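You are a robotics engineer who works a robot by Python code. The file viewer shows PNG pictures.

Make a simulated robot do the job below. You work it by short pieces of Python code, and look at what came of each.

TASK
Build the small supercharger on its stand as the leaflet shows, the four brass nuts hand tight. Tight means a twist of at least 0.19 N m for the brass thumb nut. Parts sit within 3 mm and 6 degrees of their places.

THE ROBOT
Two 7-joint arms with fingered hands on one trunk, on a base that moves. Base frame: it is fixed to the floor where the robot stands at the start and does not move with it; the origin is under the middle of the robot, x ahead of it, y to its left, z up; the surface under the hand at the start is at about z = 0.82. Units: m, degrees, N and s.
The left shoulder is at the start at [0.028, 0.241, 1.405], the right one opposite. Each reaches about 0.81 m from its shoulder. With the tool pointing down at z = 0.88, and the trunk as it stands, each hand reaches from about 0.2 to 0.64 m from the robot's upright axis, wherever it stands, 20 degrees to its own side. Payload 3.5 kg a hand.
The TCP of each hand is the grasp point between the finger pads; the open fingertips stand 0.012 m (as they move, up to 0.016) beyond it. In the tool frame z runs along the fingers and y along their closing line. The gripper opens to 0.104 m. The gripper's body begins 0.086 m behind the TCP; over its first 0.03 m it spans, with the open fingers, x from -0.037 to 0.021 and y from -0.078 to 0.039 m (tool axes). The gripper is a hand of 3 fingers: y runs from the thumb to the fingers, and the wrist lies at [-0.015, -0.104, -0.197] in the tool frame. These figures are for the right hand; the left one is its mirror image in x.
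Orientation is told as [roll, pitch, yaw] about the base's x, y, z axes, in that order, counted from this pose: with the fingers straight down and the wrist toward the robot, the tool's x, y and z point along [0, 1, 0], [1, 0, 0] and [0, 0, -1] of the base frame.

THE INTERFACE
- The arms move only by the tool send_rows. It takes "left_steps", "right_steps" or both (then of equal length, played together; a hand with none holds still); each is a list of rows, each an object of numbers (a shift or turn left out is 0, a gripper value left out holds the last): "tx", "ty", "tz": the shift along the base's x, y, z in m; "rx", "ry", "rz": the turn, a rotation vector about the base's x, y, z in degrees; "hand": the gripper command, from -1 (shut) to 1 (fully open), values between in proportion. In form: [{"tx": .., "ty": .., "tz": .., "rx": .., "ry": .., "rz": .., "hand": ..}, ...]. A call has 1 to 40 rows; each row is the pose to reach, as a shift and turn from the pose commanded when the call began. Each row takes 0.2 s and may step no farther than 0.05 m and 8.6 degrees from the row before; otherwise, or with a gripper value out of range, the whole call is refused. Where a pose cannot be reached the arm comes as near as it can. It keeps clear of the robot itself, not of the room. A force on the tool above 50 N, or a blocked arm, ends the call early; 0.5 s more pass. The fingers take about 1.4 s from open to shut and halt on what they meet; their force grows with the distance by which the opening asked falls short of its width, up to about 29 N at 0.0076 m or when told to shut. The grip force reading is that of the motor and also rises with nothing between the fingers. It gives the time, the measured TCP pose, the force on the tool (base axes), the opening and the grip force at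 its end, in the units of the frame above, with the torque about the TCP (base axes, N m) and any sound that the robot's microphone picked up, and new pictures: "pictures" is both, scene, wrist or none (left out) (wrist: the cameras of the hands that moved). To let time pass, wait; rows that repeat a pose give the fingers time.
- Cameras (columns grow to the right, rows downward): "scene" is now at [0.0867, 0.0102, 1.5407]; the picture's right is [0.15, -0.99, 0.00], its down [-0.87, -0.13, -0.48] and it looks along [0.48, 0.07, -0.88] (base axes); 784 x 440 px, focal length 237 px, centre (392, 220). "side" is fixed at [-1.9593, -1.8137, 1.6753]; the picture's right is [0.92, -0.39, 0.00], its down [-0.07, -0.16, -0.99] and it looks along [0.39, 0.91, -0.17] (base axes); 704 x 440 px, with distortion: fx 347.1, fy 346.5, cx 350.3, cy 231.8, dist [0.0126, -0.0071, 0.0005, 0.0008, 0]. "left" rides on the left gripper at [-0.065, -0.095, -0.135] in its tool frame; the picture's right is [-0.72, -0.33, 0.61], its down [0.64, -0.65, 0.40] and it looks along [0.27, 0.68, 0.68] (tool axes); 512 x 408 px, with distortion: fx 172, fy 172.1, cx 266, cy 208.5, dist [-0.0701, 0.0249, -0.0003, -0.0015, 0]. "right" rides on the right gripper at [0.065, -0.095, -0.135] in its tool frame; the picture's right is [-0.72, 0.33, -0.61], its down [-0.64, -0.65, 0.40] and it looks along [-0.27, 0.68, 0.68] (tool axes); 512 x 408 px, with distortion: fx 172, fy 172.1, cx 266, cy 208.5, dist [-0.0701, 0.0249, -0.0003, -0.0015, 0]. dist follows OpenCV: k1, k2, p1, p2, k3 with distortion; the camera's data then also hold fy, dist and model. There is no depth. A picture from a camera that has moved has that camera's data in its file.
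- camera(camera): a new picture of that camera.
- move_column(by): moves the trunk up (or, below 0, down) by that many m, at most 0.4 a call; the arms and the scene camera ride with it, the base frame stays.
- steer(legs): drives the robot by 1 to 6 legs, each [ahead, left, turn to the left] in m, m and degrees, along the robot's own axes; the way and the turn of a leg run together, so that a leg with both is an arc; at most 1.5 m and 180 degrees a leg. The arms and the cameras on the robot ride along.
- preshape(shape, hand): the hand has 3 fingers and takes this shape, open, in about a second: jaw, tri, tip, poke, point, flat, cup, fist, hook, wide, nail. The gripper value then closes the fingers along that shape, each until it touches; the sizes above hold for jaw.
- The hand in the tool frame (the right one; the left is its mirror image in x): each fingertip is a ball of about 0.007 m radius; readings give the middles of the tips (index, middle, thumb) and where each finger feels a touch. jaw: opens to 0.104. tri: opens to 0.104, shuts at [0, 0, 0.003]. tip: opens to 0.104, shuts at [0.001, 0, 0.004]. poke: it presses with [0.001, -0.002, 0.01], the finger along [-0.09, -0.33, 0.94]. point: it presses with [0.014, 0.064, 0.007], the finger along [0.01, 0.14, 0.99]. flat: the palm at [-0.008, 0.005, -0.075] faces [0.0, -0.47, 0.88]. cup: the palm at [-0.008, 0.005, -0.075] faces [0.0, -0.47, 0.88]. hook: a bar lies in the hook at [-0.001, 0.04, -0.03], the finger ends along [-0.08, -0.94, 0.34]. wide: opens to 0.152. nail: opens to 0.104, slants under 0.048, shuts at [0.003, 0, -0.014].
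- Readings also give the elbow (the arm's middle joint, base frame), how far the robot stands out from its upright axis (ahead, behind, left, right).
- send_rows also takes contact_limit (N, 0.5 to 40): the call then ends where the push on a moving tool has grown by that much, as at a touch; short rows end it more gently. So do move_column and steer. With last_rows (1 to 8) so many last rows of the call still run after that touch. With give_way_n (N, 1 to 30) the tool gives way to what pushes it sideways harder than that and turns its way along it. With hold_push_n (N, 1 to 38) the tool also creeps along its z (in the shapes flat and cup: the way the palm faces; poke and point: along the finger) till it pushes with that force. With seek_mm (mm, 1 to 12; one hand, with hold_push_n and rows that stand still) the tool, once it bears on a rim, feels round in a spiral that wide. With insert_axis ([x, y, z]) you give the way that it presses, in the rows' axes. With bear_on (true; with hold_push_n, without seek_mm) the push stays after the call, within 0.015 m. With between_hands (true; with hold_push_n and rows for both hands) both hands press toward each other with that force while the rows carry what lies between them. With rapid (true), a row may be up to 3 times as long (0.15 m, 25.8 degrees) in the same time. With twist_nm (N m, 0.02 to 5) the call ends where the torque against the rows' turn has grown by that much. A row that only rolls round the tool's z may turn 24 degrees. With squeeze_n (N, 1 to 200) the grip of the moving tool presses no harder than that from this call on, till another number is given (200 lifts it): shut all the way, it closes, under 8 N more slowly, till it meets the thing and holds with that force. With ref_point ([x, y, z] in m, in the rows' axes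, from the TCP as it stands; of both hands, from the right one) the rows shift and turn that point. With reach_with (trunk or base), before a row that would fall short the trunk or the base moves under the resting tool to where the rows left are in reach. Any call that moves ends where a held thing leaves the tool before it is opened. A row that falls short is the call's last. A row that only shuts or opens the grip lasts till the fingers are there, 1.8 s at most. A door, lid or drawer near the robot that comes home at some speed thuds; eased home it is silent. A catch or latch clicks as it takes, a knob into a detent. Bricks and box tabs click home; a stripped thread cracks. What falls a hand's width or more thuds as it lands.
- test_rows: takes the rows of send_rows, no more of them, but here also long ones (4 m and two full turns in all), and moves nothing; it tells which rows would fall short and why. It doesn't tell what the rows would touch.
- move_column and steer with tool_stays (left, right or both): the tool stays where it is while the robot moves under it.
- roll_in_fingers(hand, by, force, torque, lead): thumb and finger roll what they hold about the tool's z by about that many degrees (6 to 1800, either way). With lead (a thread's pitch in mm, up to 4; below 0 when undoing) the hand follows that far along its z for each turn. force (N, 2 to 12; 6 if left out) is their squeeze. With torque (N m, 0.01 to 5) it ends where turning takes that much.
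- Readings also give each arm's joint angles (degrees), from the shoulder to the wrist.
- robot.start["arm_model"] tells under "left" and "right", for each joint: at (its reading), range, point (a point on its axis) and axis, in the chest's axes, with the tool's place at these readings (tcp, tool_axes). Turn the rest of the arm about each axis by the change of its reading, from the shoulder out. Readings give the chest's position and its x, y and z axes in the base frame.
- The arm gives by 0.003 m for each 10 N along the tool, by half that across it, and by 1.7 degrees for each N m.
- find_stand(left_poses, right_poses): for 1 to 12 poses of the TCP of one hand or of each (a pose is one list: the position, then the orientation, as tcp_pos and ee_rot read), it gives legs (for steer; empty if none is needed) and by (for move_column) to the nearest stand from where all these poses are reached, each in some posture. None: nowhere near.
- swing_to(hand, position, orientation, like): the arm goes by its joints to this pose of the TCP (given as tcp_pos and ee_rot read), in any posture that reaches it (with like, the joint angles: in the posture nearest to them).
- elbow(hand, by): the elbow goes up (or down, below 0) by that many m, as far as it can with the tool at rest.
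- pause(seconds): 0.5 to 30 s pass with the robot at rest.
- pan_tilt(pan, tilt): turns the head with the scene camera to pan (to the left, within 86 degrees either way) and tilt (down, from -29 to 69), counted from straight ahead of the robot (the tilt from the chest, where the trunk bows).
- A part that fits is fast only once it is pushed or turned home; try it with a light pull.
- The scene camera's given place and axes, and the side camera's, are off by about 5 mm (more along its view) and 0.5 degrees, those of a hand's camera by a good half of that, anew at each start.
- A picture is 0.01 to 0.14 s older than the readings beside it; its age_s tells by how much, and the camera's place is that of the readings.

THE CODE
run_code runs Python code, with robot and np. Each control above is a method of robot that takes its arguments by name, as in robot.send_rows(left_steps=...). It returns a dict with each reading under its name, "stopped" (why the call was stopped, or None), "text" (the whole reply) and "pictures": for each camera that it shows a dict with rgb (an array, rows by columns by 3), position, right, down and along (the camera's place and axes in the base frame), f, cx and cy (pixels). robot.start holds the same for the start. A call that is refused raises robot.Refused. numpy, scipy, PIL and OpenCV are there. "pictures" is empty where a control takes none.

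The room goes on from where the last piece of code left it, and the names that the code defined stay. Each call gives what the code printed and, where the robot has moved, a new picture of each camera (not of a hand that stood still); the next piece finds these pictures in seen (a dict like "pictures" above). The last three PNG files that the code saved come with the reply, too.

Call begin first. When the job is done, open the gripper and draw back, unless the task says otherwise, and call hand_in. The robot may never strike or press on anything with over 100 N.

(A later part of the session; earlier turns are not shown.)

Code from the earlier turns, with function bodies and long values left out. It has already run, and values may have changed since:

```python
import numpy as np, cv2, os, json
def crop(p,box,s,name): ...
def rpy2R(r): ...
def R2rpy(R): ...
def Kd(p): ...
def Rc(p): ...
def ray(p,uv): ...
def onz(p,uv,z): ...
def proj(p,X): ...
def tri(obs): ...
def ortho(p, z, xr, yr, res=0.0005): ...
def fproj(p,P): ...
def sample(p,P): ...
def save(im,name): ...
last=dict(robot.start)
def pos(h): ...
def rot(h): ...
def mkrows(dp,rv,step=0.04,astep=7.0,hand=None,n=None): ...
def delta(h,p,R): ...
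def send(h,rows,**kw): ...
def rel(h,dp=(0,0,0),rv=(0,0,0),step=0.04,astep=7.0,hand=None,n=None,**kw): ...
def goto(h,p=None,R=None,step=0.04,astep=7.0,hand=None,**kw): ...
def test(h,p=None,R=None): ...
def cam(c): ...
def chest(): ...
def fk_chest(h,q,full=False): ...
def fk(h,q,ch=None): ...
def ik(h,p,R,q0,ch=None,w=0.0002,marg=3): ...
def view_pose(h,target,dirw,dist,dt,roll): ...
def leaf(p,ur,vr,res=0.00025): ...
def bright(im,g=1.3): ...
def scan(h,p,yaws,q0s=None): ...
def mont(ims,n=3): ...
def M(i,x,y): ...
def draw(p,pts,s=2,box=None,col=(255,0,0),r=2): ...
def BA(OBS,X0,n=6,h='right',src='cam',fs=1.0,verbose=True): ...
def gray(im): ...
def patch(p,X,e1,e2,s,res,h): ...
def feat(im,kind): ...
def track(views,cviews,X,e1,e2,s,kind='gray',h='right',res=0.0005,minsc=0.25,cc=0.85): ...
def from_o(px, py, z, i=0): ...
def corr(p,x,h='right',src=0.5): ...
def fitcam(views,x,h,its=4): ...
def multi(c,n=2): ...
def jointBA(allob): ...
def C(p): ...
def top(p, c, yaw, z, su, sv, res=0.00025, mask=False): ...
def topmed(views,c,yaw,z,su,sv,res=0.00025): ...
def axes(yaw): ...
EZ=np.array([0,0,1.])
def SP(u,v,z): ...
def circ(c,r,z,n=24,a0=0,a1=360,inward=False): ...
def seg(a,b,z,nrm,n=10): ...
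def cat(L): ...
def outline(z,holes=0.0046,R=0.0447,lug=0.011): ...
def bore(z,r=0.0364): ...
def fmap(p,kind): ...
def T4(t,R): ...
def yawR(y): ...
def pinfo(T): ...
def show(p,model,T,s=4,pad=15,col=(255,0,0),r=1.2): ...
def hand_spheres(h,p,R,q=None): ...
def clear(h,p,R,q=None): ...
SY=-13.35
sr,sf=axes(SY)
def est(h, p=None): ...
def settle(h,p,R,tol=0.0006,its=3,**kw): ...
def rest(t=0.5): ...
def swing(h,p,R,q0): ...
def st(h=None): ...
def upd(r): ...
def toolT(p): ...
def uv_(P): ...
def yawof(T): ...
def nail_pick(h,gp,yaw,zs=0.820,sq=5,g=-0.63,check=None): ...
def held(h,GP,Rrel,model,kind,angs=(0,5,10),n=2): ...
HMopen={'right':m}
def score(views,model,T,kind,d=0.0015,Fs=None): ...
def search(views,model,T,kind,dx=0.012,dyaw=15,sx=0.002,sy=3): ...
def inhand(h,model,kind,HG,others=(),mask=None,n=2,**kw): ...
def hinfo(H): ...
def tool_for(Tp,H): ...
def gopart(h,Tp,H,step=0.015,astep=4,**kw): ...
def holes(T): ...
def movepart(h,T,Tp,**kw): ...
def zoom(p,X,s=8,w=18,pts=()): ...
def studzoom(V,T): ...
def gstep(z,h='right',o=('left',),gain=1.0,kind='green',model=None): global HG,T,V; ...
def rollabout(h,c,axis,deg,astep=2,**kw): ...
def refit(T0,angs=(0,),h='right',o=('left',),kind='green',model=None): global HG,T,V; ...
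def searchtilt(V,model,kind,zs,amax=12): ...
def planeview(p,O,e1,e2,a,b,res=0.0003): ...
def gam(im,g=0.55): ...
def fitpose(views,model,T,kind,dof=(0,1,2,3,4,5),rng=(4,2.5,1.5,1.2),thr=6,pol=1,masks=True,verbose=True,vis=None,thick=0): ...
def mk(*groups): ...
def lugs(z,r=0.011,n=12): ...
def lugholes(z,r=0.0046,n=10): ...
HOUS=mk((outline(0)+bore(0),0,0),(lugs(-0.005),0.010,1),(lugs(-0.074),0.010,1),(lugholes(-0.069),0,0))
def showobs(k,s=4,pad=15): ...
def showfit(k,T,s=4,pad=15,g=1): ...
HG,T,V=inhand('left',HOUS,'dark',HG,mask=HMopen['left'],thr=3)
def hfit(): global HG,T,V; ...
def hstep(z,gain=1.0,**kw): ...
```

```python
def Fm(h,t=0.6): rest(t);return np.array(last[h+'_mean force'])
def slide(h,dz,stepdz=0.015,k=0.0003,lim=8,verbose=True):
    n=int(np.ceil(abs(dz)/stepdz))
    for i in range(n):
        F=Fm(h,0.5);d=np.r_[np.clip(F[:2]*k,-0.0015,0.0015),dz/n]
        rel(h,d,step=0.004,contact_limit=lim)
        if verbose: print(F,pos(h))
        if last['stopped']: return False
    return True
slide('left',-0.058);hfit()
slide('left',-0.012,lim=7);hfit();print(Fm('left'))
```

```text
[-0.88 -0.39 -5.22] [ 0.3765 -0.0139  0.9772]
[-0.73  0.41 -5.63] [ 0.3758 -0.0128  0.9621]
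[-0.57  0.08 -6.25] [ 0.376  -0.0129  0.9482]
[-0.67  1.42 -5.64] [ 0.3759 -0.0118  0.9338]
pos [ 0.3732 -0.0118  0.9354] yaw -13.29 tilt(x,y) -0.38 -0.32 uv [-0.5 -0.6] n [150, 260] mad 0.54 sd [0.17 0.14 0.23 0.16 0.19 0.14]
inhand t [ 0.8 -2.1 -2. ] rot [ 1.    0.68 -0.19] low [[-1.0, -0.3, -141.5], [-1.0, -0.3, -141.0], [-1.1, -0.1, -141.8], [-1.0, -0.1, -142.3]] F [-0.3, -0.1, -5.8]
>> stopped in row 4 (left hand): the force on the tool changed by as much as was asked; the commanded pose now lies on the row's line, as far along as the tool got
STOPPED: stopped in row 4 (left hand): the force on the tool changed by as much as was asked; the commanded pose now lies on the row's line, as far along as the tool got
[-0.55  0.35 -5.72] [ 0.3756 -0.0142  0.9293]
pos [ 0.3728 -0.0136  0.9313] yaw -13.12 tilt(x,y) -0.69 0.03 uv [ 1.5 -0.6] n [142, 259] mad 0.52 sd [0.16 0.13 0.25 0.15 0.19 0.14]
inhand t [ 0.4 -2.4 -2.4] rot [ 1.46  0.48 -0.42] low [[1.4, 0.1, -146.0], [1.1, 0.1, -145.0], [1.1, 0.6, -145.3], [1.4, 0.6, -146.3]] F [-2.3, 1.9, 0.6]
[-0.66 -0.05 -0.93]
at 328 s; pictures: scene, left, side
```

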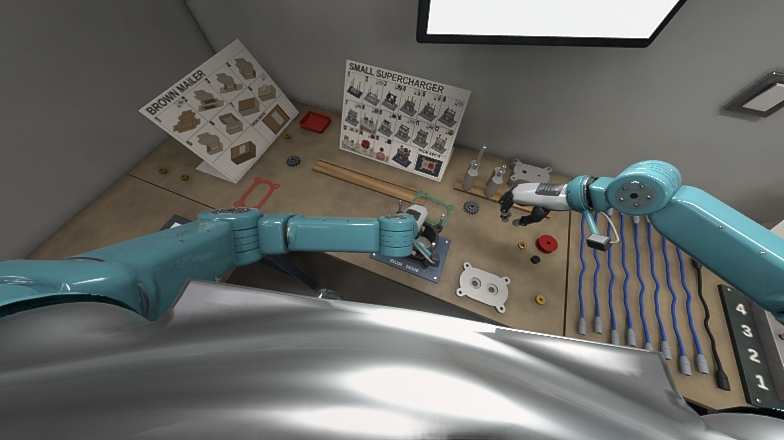

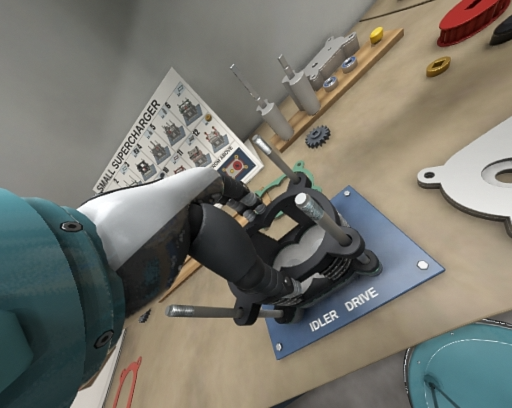

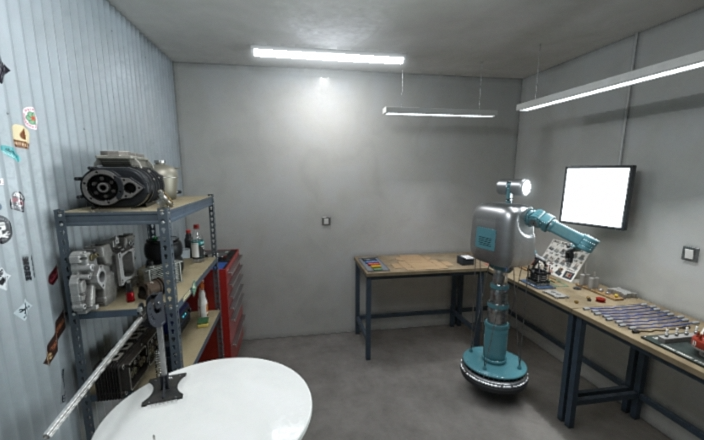

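```python
send('left',[{'hand':1}]*3);rel('left',(0,0,0.11),step=0.02,contact_limit=6);st('left')
goto('left',[0.43,0.22,1.07],[0,0,-50],hand=-0.85)
RK=[]
for p,r in [([0.53,-0.25,1.06],[0,0,20]),([0.60,-0.33,1.05],[0,0,0]),([0.58,-0.27,1.05],[0,0,-35]),([0.55,-0.40,0.98],[0,0,20]),([0.50,-0.27,0.93],[0,0,-13])]:
    t=test('right',p,r)
    if not t.startswith('every'): print(p,r,t[:300]);continue
    goto('right',p,r);RK.append(multi('right'))
st('right')
save(mont([p['rgb'][60:408,0:330] for p in RK],3),'a.png')
```

```text
left [0.375, -0.0106, 1.0384] [-0.2, -1.4, -13.5] F [0.2, 0.4, 0.2] Fm None M [0.01, -0.03, 0.0] w 0.0954 g 0.0 touch None q [48, 17, -77, 117, 14, -94, 70] stop None
goto err [ 0.0004 -0.0029 -0.0024] [0.  0.  0.2]
goto err [-0.0007  0.0002  0.003 ] [ 0.   0.  -0.3]
goto err [-0.0004  0.003  -0.0009] [-0.2 -0.2 -0.5]
goto err [-0.0008 -0.0027  0.0029] [0.  0.  0.5]
right [0.5008, -0.2673, 0.9271] [0.0, 0.0, -13.5] F [-1.2, -0.4, 0.1] Fm None M [0.02, 0.02, 0.02] w 0.0082 g 0.0 touch None q [28, 37, -45, 93, 13, -65, 58] stop None
at 350 s; pictures: scene, right, left, side, a.png
```

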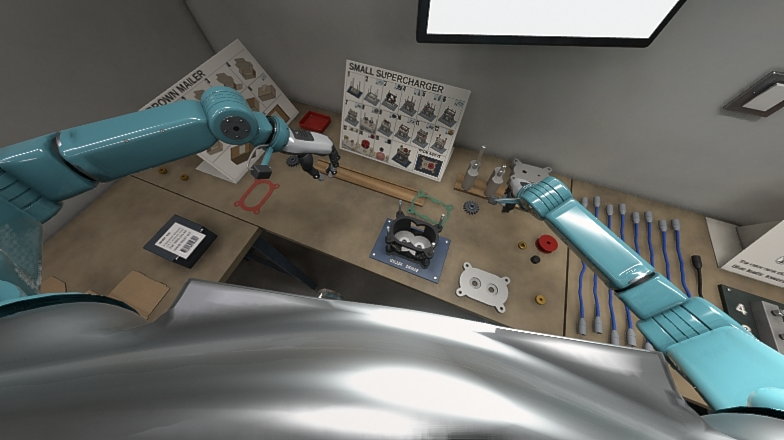

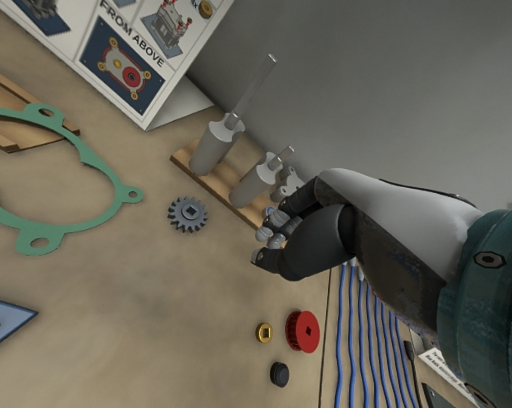

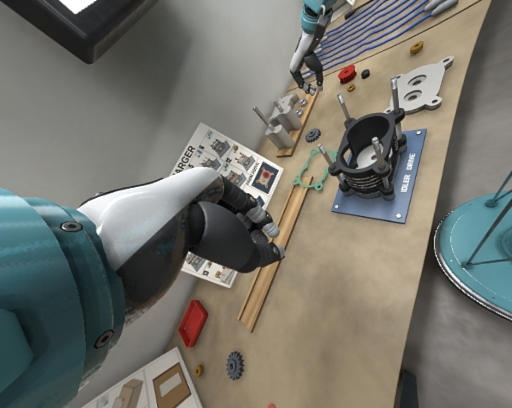

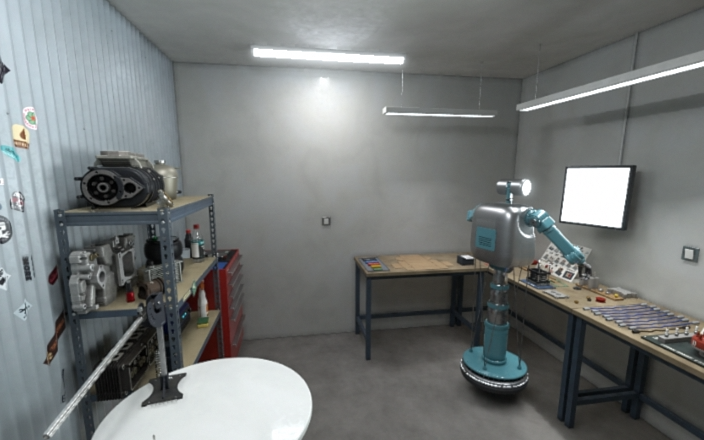

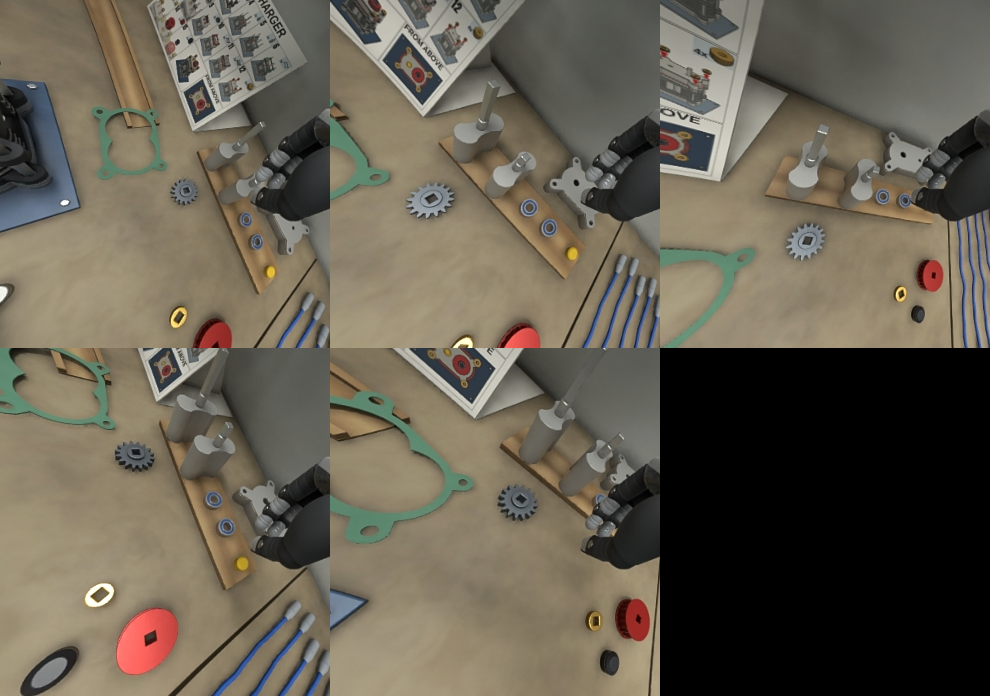

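```python
def K(i,x,y): return (C(RK[i]),(x-330*(i%3),y-348*(i//3)+60))
a=tri([K(0,261,125),K(1,493,86),K(2,823,129),(C(RK[4]),(272,57))]);print(a)
b=tri([K(1,526,155),K(3,228,425),(C(RK[4]),(291,148))]);print(b)
ims=[]
for c in (a[0],b[0]):
    for z in (0.905,0.91,0.915,0.92): ims.append(topmed(RK[:5],c,SY,z,0.03,0.045))
save(mont(ims,8),'a.png')
save(mont([planeview(C(RK[i]),np.r_[a[0][:2],0.82],e,EZ,(-0.05,0.13),(-0.01,0.22),0.0003) for i,e in ((4,sr),(3,sf))],2),'b.png')
```

```text
(array([ 0.6452, -0.185 ,  1.0099]), [[1.0, -0.3], [-0.7, -1.2], [-0.2, 1.1], [-0.4, 1.9]])
(array([ 0.6291, -0.2622,  0.9588]), [[-1.1, 1.1], [1.3, 0.2], [-0.4, -0.9]])
at 350 s; pictures: a.png, b.png
```

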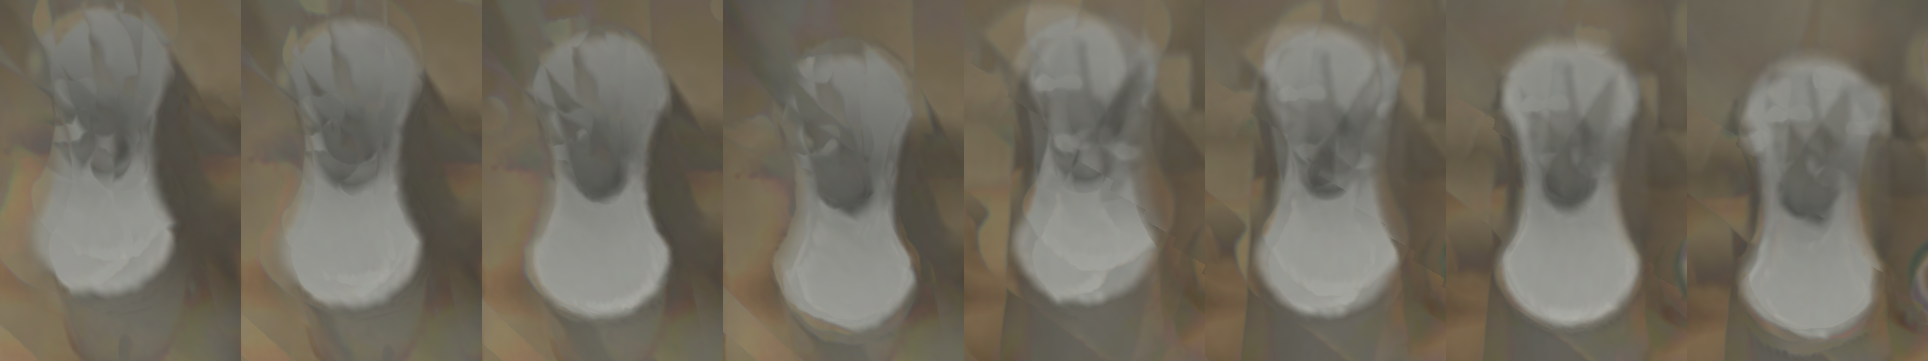

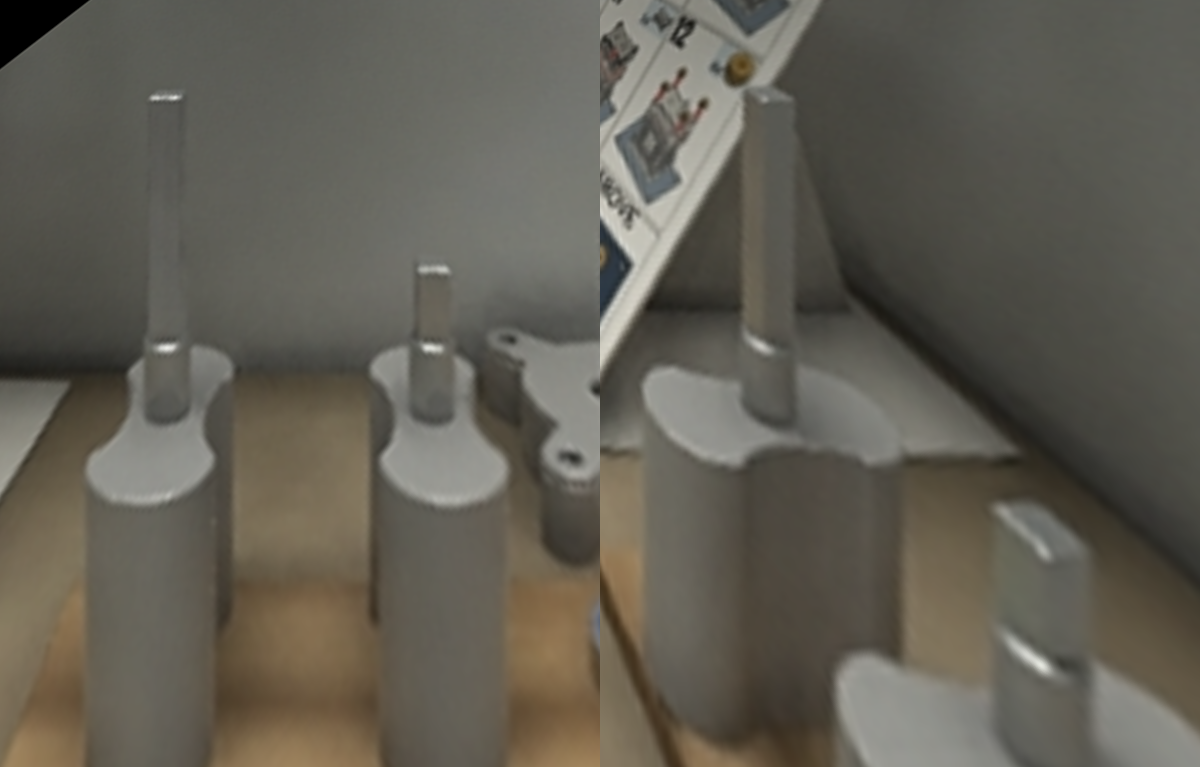

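```python
goto('right',[0.52,-0.25,1.06],[0,0,-13])
for shp in('tri','tip','jaw'):
    upd(robot.preshape(shape=shp,hand='right'))
    for g in(-0.4,-0.6,-0.8):
        send('right',[{'hand':g}],squeeze_n=20);print(shp,g,last['right_width'],last['right_fingertips'])
# lobe outline from the averaged top views
im=topmed(RK[:5],b[0],SY,0.915,0.03,0.045,0.0001)
def lobe(z,R=0.0355,r=0.0174,w=0.0125):
    L=[circ((0,s*(R-r)),r,z,16,90*s-88,90*s+88) for s in(1,-1)]
    # concave waist
    rc=0.022
    L+=[circ((s*(w+rc),0),rc,z,8,90+90*s-22,90+90*s+22,True) for s in(1,-1)]
    return L
ROT=mk((lobe(0),0,0))
RV_=[C(p) for p in RK]
TR=[fitpose(RV_,ROT,T4(np.r_[c[:2],0.915],yawR(SY)),'gray',dof=(0,1,2,5),thr=3,rng=(3,2,1.5,1.2)) for c in(a[0],b[0])]
save(mont([show(RV_[i],ROT,TR[k],s=8,pad=12) for i,k in((1,0),(2,0),(3,1),(1,1))],4),'a.png')
```

```text
tri -0.4 0.0304 [[0.0076, 0.0225, 0.0041], [-0.0089, 0.0204, 0.0039], [0.0006, -0.0227, 0.0031]]
tri -0.6 0.0226 [[0.009, 0.0165, 0.0037], [-0.0086, 0.0156, 0.0036], [0.0008, -0.0135, 0.0008]]
tri -0.8 0.0099 [[0.0076, 0.0082, 0.0025], [-0.009, 0.01, 0.0032], [0.0002, -0.0077, 0.0017]]
tip -0.4 0.0299 [[-0.0002, 0.0208, 0.0046], [-0.0083, -0.0038, -0.0469], [-0.0005, -0.022, 0.0027]]
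tip -0.6 0.019 [[0.0005, 0.0173, 0.0033], [-0.0083, -0.0038, -0.0469], [0.0, -0.0178, 0.0034]]
tip -0.8 0.0095 [[0.0004, 0.0084, 0.0033], [-0.0094, -0.0031, -0.0478], [0.0002, -0.0096, 0.0024]]
jaw -0.4 0.0309 [[0.0057, 0.0189, 0.0028], [-0.0118, 0.0206, 0.0031], [0.0016, -0.021, 0.0019]]
jaw -0.6 0.0221 [[0.0056, 0.0144, 0.0021], [-0.0102, 0.0165, 0.0034], [-0.0003, -0.0157, 0.0023]]
jaw -0.8 0.0111 [[0.0063, 0.0116, 0.0034], [-0.0115, 0.0119, 0.0046], [0.0002, -0.0119, 0.0024]]
pos [ 0.6454 -0.1851  0.9164] yaw -13.25 tilt(x,y) 0.00 0.00 uv [105.3 304.3] n [42, 40, 32, 42, 43] mad 0.45 sd [0.35 0.15 0.31 0.49]
pos [ 0.6271 -0.2626  0.9162] yaw -13.49 tilt(x,y) 0.00 0.00 uv [185.  304.3] n [24, 44, 40, 43, 47] mad 0.46 sd [0.27 0.15 0.28 0.54]
at 366 s; pictures: scene, right, side
```

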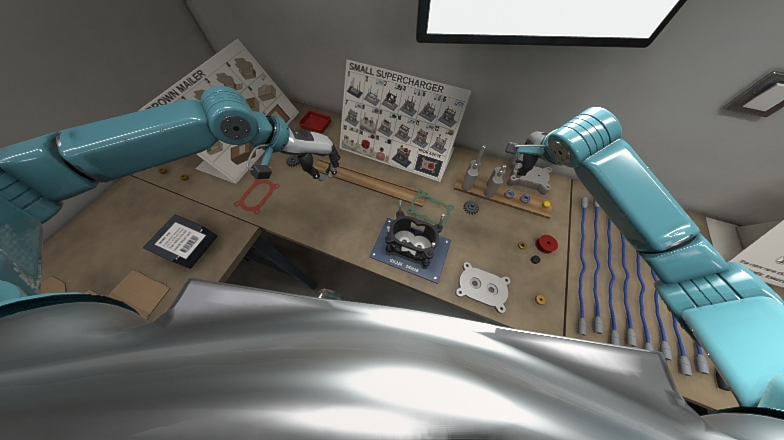

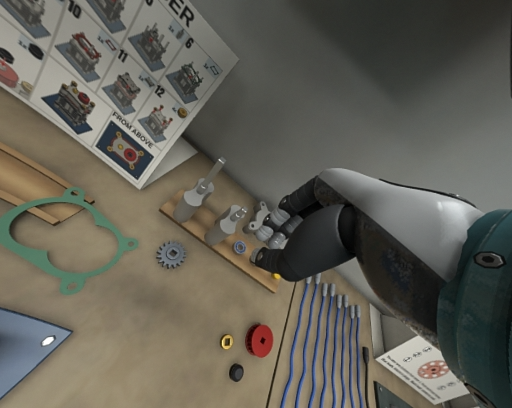

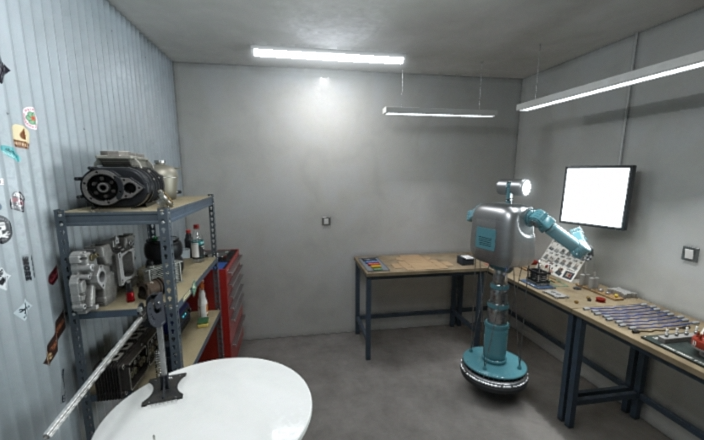

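View /workdir/runs/start0/a.png

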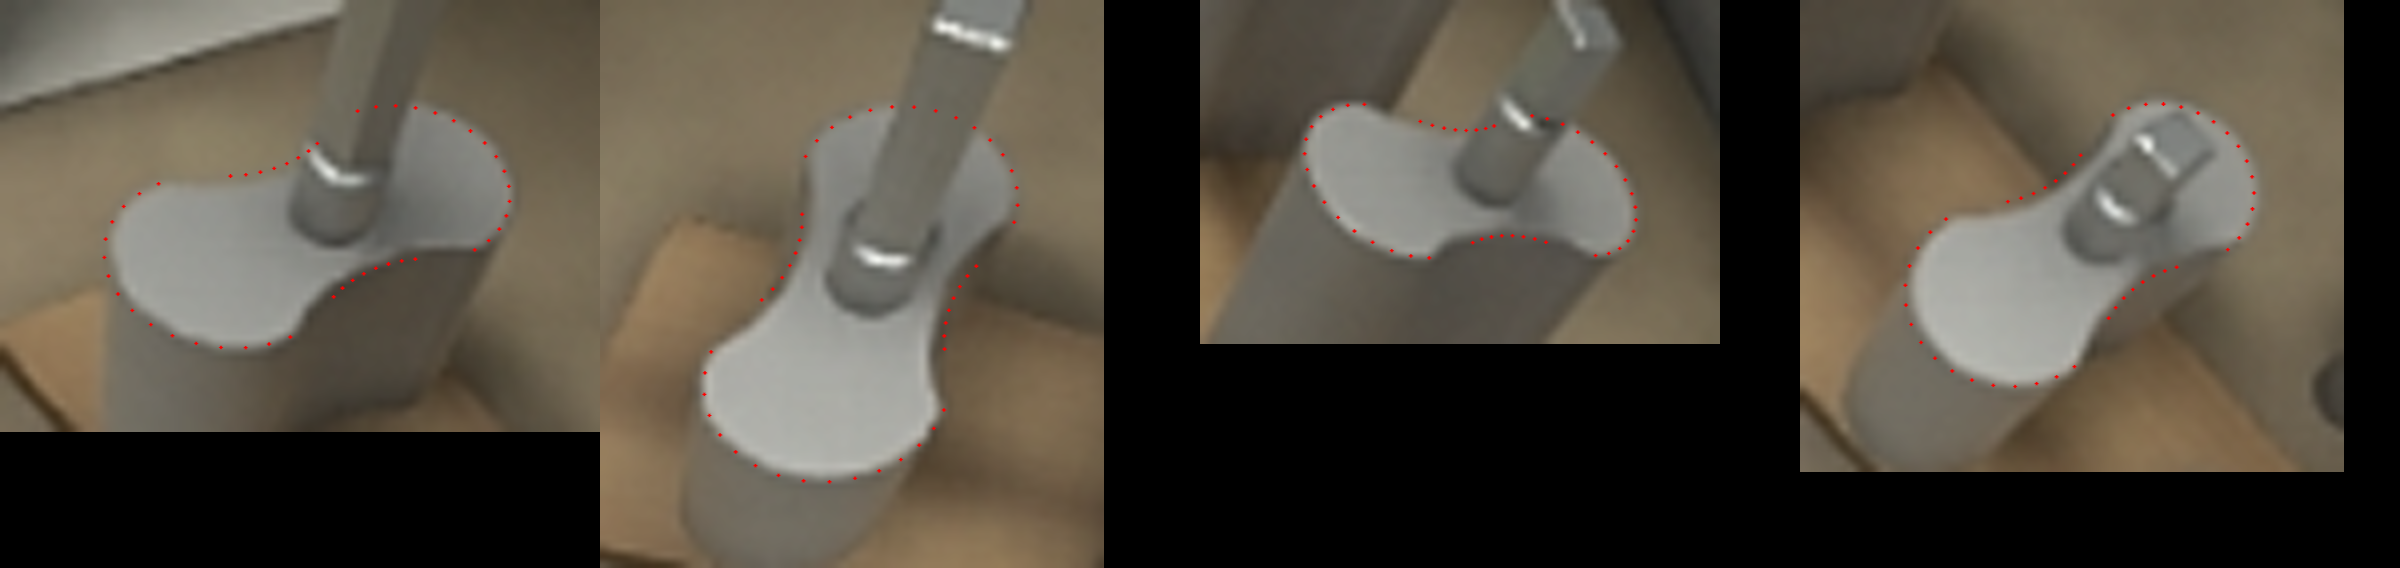

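```python
ROT=mk((lobe(0,0.035,0.017,0.0116),0,0))
TR=[fitpose(RV_,ROT,t,'gray',dof=(0,1,2,5),thr=3,rng=(2,1.5,1.2)) for t in TR]
upd(robot.preshape(shape='tri',hand='right'));send('right',[{'hand':-0.3}])
gp=np.r_[TR[0][:2,3],0.995];Rs=rpy2R([0,0,SY])
print(test('right',gp,Rs),clear('right',gp,Rs))
goto('right',gp+[0,0,0.05],Rs,step=0.025);settle('right',gp+[0,0,0.035],Rs,tol=0.001)
rel('right',(0,0,-0.033),step=0.006,contact_limit=4);e=settle('right',gp,Rs);print(e)
pa=multi('right');T=fitpose([C(pa)],ROT,TR[0],'gray',dof=(0,1,5),thr=3,rng=(2,1.5,1.2))
send('right',[{'hand':-1}]*2,squeeze_n=20);st('right');print(last['right_fingertips'])
pb=multi('right')
save(mont([draw(C(p),ROT[0]@TR[0][:3,:3].T+TR[0][:3,3],5,(170,180,320,330),r=1.2) for p in(pa,pb)],2),'a.png')
```

```text
pos [ 0.6456 -0.1849  0.9162] yaw -13.10 tilt(x,y) 0.00 0.00 uv [105.1 304.4] n [43, 44, 43, 45, 47] mad 0.42 sd [0.26 0.13 0.26 0.45]
pos [ 0.6272 -0.2627  0.9161] yaw -13.31 tilt(x,y) 0.00 0.00 uv [185.1 304.5] n [24, 48, 42, 45, 47] mad 0.41 sd [0.24 0.15 0.28 0.54]
every row is in reach
right fingertips at the last pose, as now bent (base frame): [[0.671, -0.182, 0.991], [0.666, -0.2, 0.991], [0.619, -0.18, 0.992]] {'studs': (0.186, 9), 'leaf': (0.086, 2)}
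goto err [0.0025 0.0033 0.    ] [ 0.  -0.3 -0.3]
(array([ 0.0005, -0.0001,  0.0002]), array([-0.2045, -0.2433, -0.162 ]))
pos [ 0.6458 -0.186   0.9162] yaw -12.74 tilt(x,y) 0.00 0.00 uv [106.1 304.8] n [45] mad 0.34 sd [0.15 0.19 0.63]
right [0.6454, -0.186, 0.9949] [-0.1, -0.3, -13.6] F [-0.4, 0.2, -0.6] Fm [0.01, 0.03, -0.15] M [-0.02, -0.03, 0.03] w 0.0027 g 13.8 touch [[0.0048, 0.0053, 0.0034], [-0.0055, 0.0075, 0.0062], [-0.0003, -0.002, 0.0015]] q [55, 12, -47, 53, 16, -63, 46] stop None
[[0.0075, 0.0051, 0.0032], [-0.0088, 0.0095, 0.004], [0.0014, -0.0084, 0.0022]]
at 378 s; pictures: scene, right, side, a.png
```

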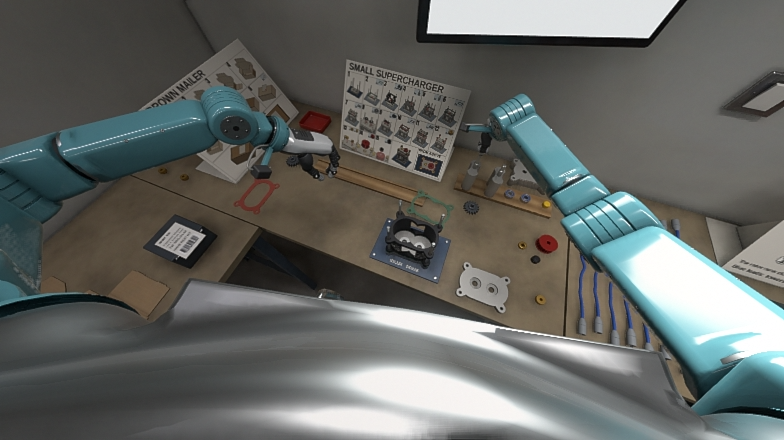

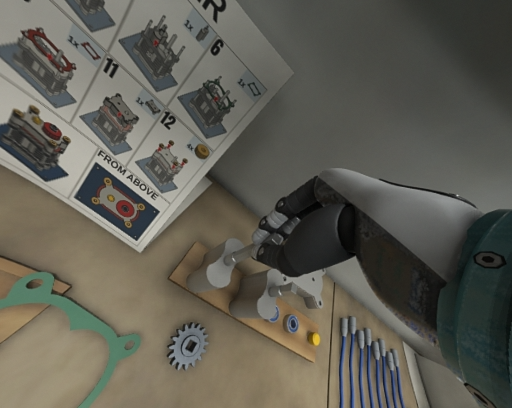

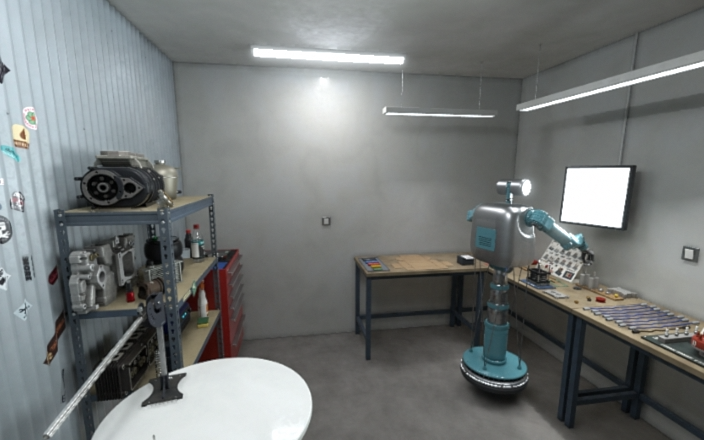

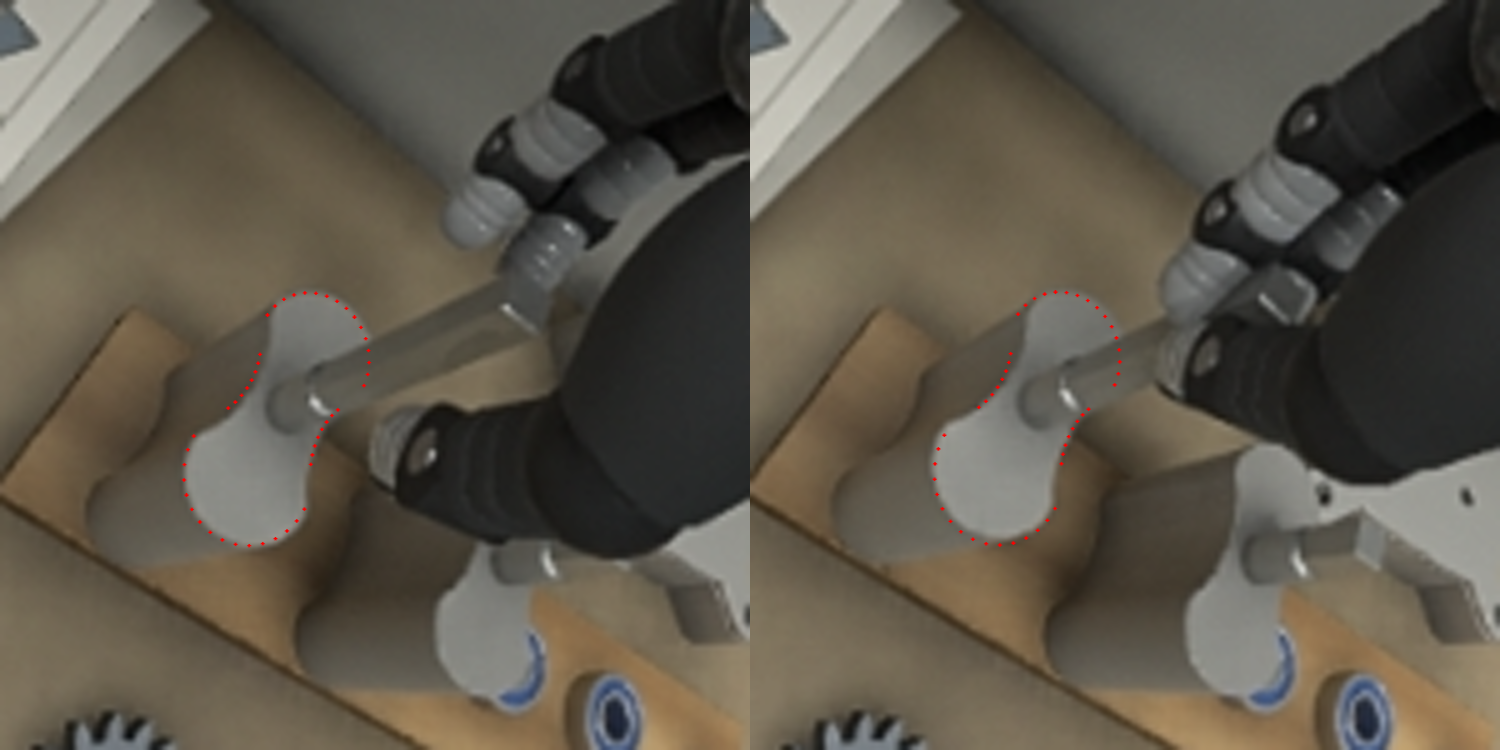

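```python
HG=np.linalg.inv(toolT(pb))@TR[0]
rel('right',(0,0,0.008),step=0.002);print(Fm('right',1.5));st('right');print(last['right_fingertips'])
def rfit(h='right',others=(),**kw):
    global HG,T,V
    HG,T,V=inhand(h,ROT,'gray',HG,others=others,thr=3,**{'rng':(3,2,1.5,1.2),**kw});print(hinfo(HG))
print(hinfo(HG));rfit(dof=(2,5));rest(2);rfit(dof=(2,5))
save(showfit(0,T,s=6,pad=40),'a.png')
```

```text
[-0.72  0.35 -2.03]
right [0.6449, -0.1858, 1.0027] [0.0, -0.2, -13.6] F [-0.7, 0.2, -1.3] Fm [-0.72, 0.35, -2.03] M [0.04, 0.0, 0.0] w 0.0 g 20.2 touch [[0.0041, 0.0127, -0.0086], [-0.0053, 0.0173, -0.0071], None] q [55, 13, -46, 55, 16, -65, 46] stop None
[[0.0085, 0.0015, 0.0031], [-0.0107, 0.0014, 0.0009], [0.0015, 0.0014, -0.0008]]
inhand t [ 0.7 -0.7 78.9] rot [ 0.31  0.07 -0.42]
pos [ 0.6451 -0.1849  0.9228] yaw -13.65 tilt(x,y) 0.09 -0.09 uv [105.3 303.9] n [18] mad 0.39 sd [0.72 1.53]
inhand t [ 0.7 -0.7 79.7] rot [0.31 0.07 0.06]
pos [ 0.6451 -0.1849  0.9231] yaw -13.68 tilt(x,y) 0.09 -0.09 uv [105.3 303.9] n [19] mad 0.40 sd [0.63 1.61]
inhand t [ 0.7 -0.7 79.5] rot [0.31 0.07 0.09]
at 383 s; pictures: scene, right, side, a.png
```

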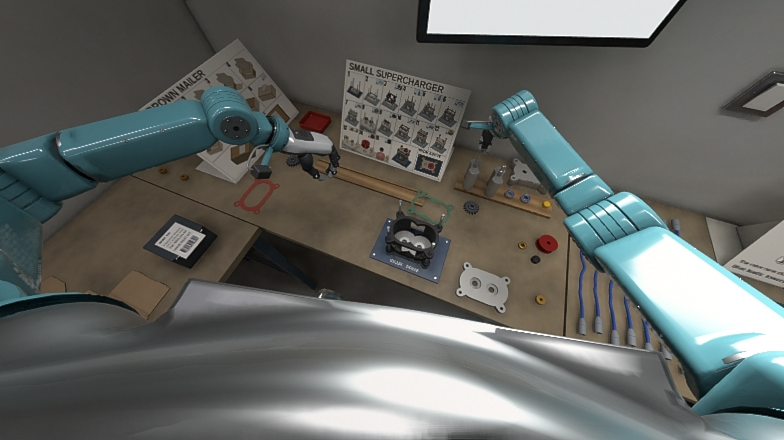

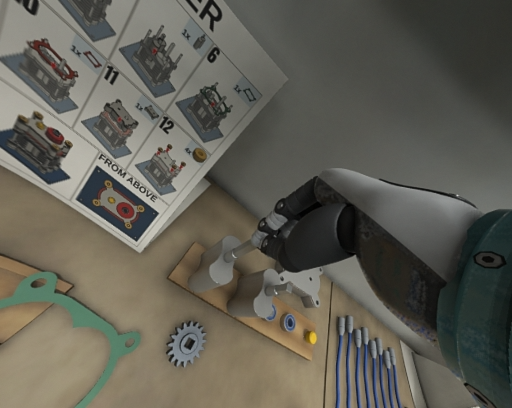

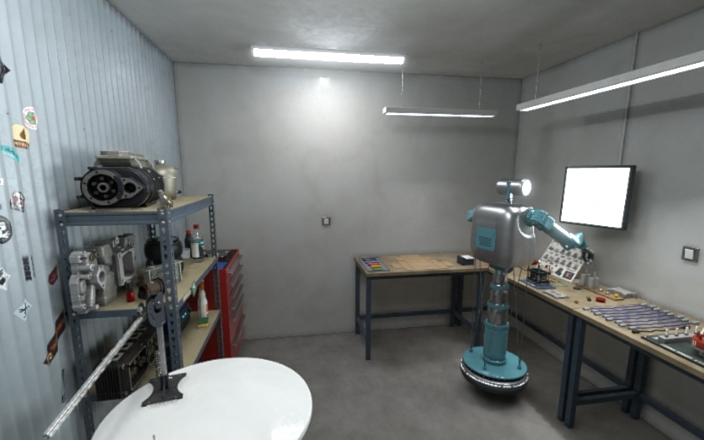

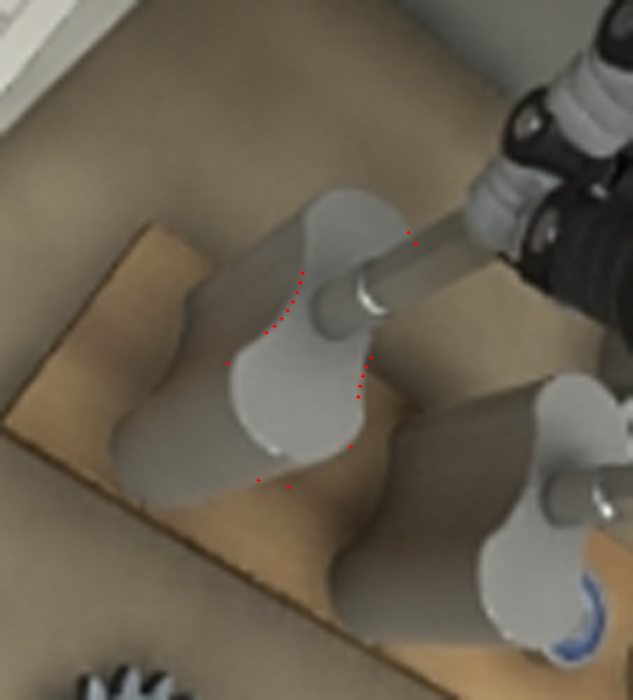

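```python
rel('right',(0,0,-0.008),step=0.002,contact_limit=5);st('right')
for g in(-0.9,-0.8,-0.7,-0.55,-0.3):
    send('right',[{'hand':g}]*2);print(g,last['right_width'],last.get('right_touch'),last['right_mean force'])
pa=multi('right');T=fitpose([C(pa)],ROT,TR[0],'gray',dof=(0,1,5),thr=3,rng=(3,2,1.5,1.2))
save(draw(C(pa),ROT[0]@T[:3,:3].T+T[:3,3],5,(170,180,320,330),r=1.2),'a.png')
```

```text
>> stopped in row 4 (right hand): the force on the tool changed by as much as was asked; the commanded pose now lies on the row's line, as far along as the tool got
STOPPED: stopped in row 4 (right hand): the force on the tool changed by as much as was asked; the commanded pose now lies on the row's line, as far along as the tool got
right [0.6454, -0.185, 1.0028] [0.0, -0.2, -13.7] F [-2.1, 0.3, 1.9] Fm None M [0.04, 0.04, -0.06] w 0.0 g 18.7 touch [[0.0053, 0.007, -0.0037], [-0.0031, 0.0162, -0.0064], None] q [55, 12, -46, 55, 16, -64, 46] stop stopped in row 4 (right hand): the force on the tool changed by as much as was asked; the commanded pose now lies on the row's line, as far along as the tool got
-0.9 0.0056 [[0.0052, 0.0198, -0.0078], [-0.0039, 0.0245, -0.006], None] [-1.09, 0.04, 2.45]
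-0.8 0.0125 [[0.0053, 0.0229, -0.0081], [-0.0027, 0.0274, -0.0072], None] [-1.09, -0.38, 3.28]
-0.7 0.0161 [[0.006, 0.025, -0.0075], [-0.0029, 0.0305, -0.0071], None] [-1.42, -0.23, 3.35]
-0.55 0.0258 [[0.0044, 0.0292, -0.0081], [-0.0039, 0.0336, -0.0064], None] [-1.0, 0.23, 3.34]
-0.3 0.0387 [[0.0058, 0.0363, -0.0095], [-0.0036, 0.0412, -0.0073], None] [-1.33, -0.05, 2.67]
pos [ 0.6462 -0.1856  0.9162] yaw -24.61 tilt(x,y) 0.00 0.00 uv [105.7 305.1] n [20] mad 0.44 sd [0.55 0.5  1.24]
at 389 s; pictures: scene, right, side, a.png
```

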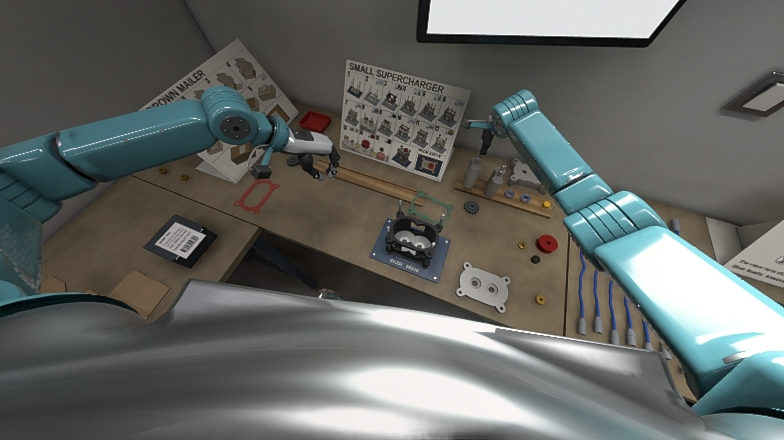

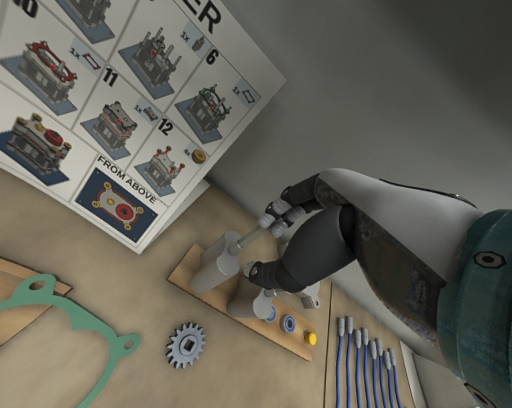

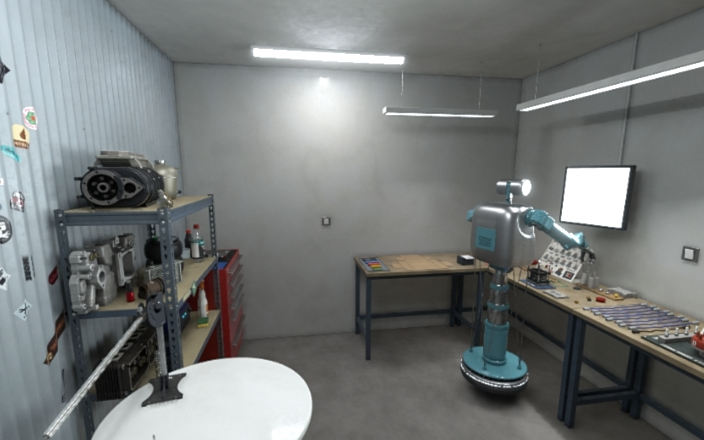

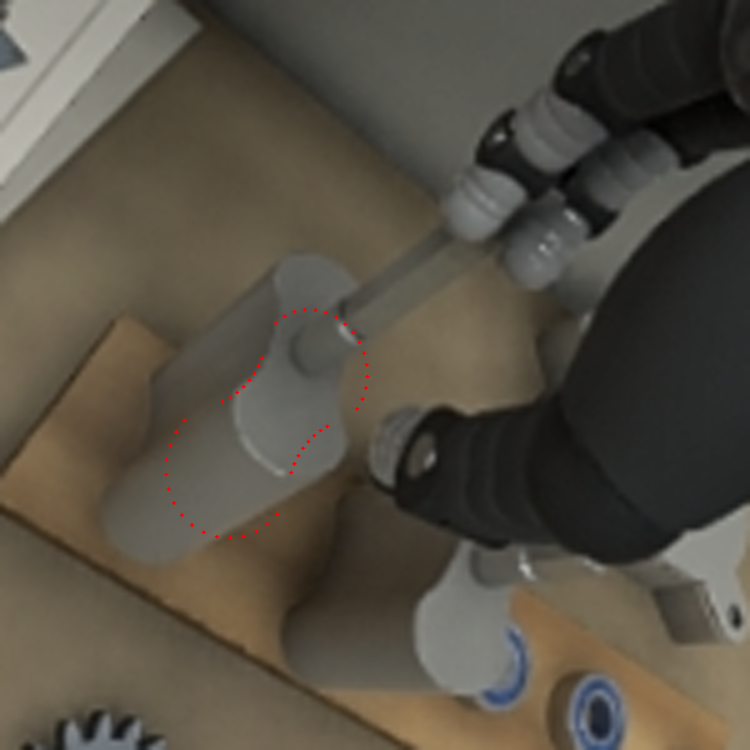

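```python
for i in range(4):
    rel('right',-0.009*sf,step=0.003,contact_limit=6);F=Fm('right');print(F,pos('right'),last.get('right_touch'))
    if last['stopped']:break
pa=multi('right')
save(draw(C(pa),ROT[0]@TR[0][:3,:3].T+TR[0][:3,3],5,(170,160,320,310),r=1.2),'a.png')
```

```text
[-0.16 -0.46  2.42] [ 0.6371 -0.1836  1.005 ] [[0.0067, 0.0341, -0.0083], [-0.0055, 0.0295, 0.0088], None]
[-0.78 -0.33  1.52] [ 0.6285 -0.181   1.0032] [[0.0066, 0.0344, -0.0077], [-0.0034, 0.0394, -0.0081], None]
[ 0.02  0.04 -0.3 ] [ 0.6186 -0.1792  1.0035] [[0.0048, 0.0308, 0.0034], [-0.0045, 0.0303, 0.0079], None]
[ 0.52 -0.6   0.26] [ 0.6107 -0.1776  1.0022] [[0.0062, 0.0336, -0.0078], [-0.0048, 0.0308, 0.0071], None]
at 396 s; pictures: scene, right, side, a.png
```

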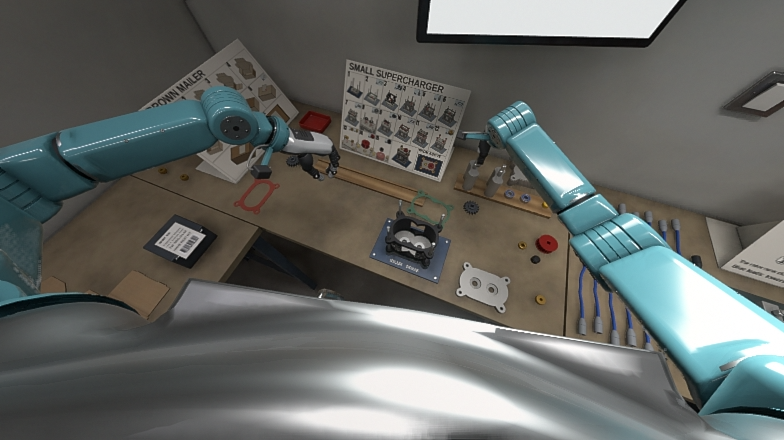

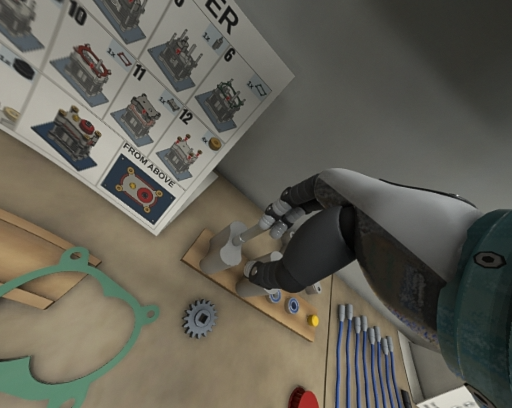

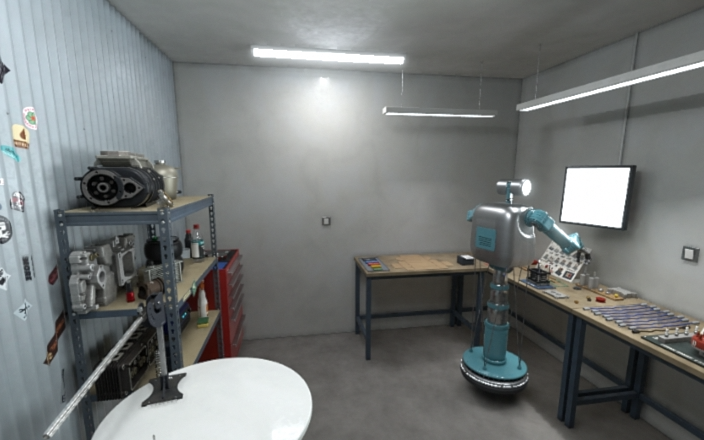

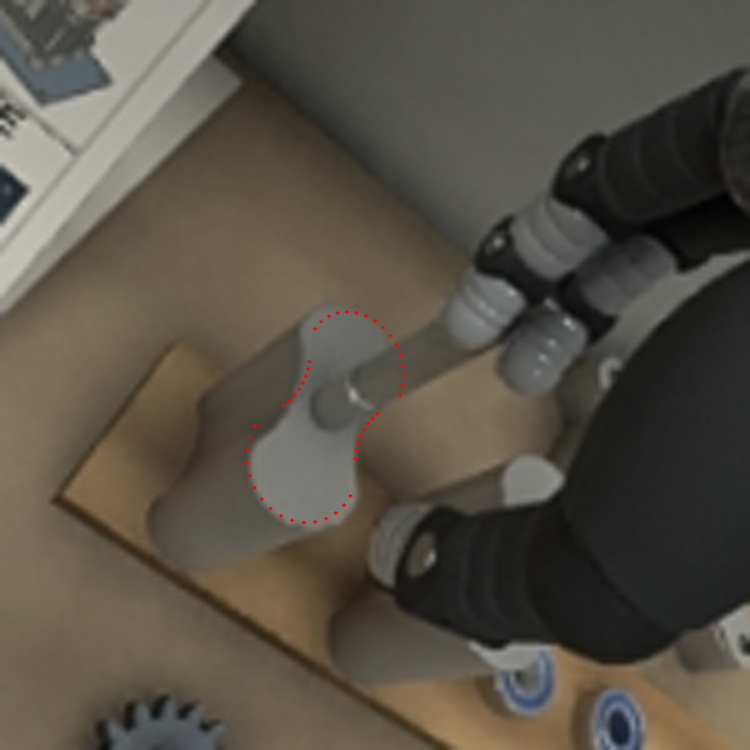

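```python
def rotfit(T0,dof=(0,1,2,5)):
    p=multi('right');p['mask']=HMtri
    V=[C(p)];Fs=[fmap(V[0],'gray')]
    return fitpose(V,ROT,T0,'gray',dof=dof,thr=3,rng=(3,2,1.5,1.2))
HMtri=np.zeros((408,512),np.uint8);cv2.fillPoly(HMtri,[np.array([(512,195),(335,162),(312,172),(256,212),(262,235),(285,245),(243,262),(250,285),(295,298),(400,360),(450,408),(512,408)])],1)
T0=T4(TR[0][:3,3],yawR(SY+9));T=rotfit(T0,(0,1,5))
for i in range(2):
    rel('right',(0,0,0.004),step=0.001);F=Fm('right',1);print(F,pos('right'),last.get('right_touch'));T=rotfit(T,(2,5))
save(showfit(0,T,s=6,pad=40),'a.png')
```

```text
pos [ 0.6445 -0.1839  0.9162] yaw -4.17 tilt(x,y) 0.00 0.00 uv [104.4 303.1] n [42] mad 0.37 sd [0.32 0.26 1.  ]
[ 0.18  0.29 -5.38] [ 0.6119 -0.178   1.0042] [[0.0043, 0.0329, 0.0018], [-0.0036, 0.0392, -0.0064], None]
pos [ 0.6445 -0.1839  0.9204] yaw -0.46 tilt(x,y) 0.00 0.00 uv [104.4 303.1] n [43] mad 0.28 sd [0.31 0.69]
[ 0.26  0.53 -5.56] [ 0.6102 -0.1766  1.0095] [[0.0053, 0.0317, 0.0016], [-0.0027, 0.0385, -0.0067], None]
pos [ 0.6445 -0.1839  0.9219] yaw -2.46 tilt(x,y) 0.00 0.00 uv [104.4 303.1] n [42] mad 0.32 sd [0.35 0.81]
at 400 s; pictures: scene, right, side, a.png
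```

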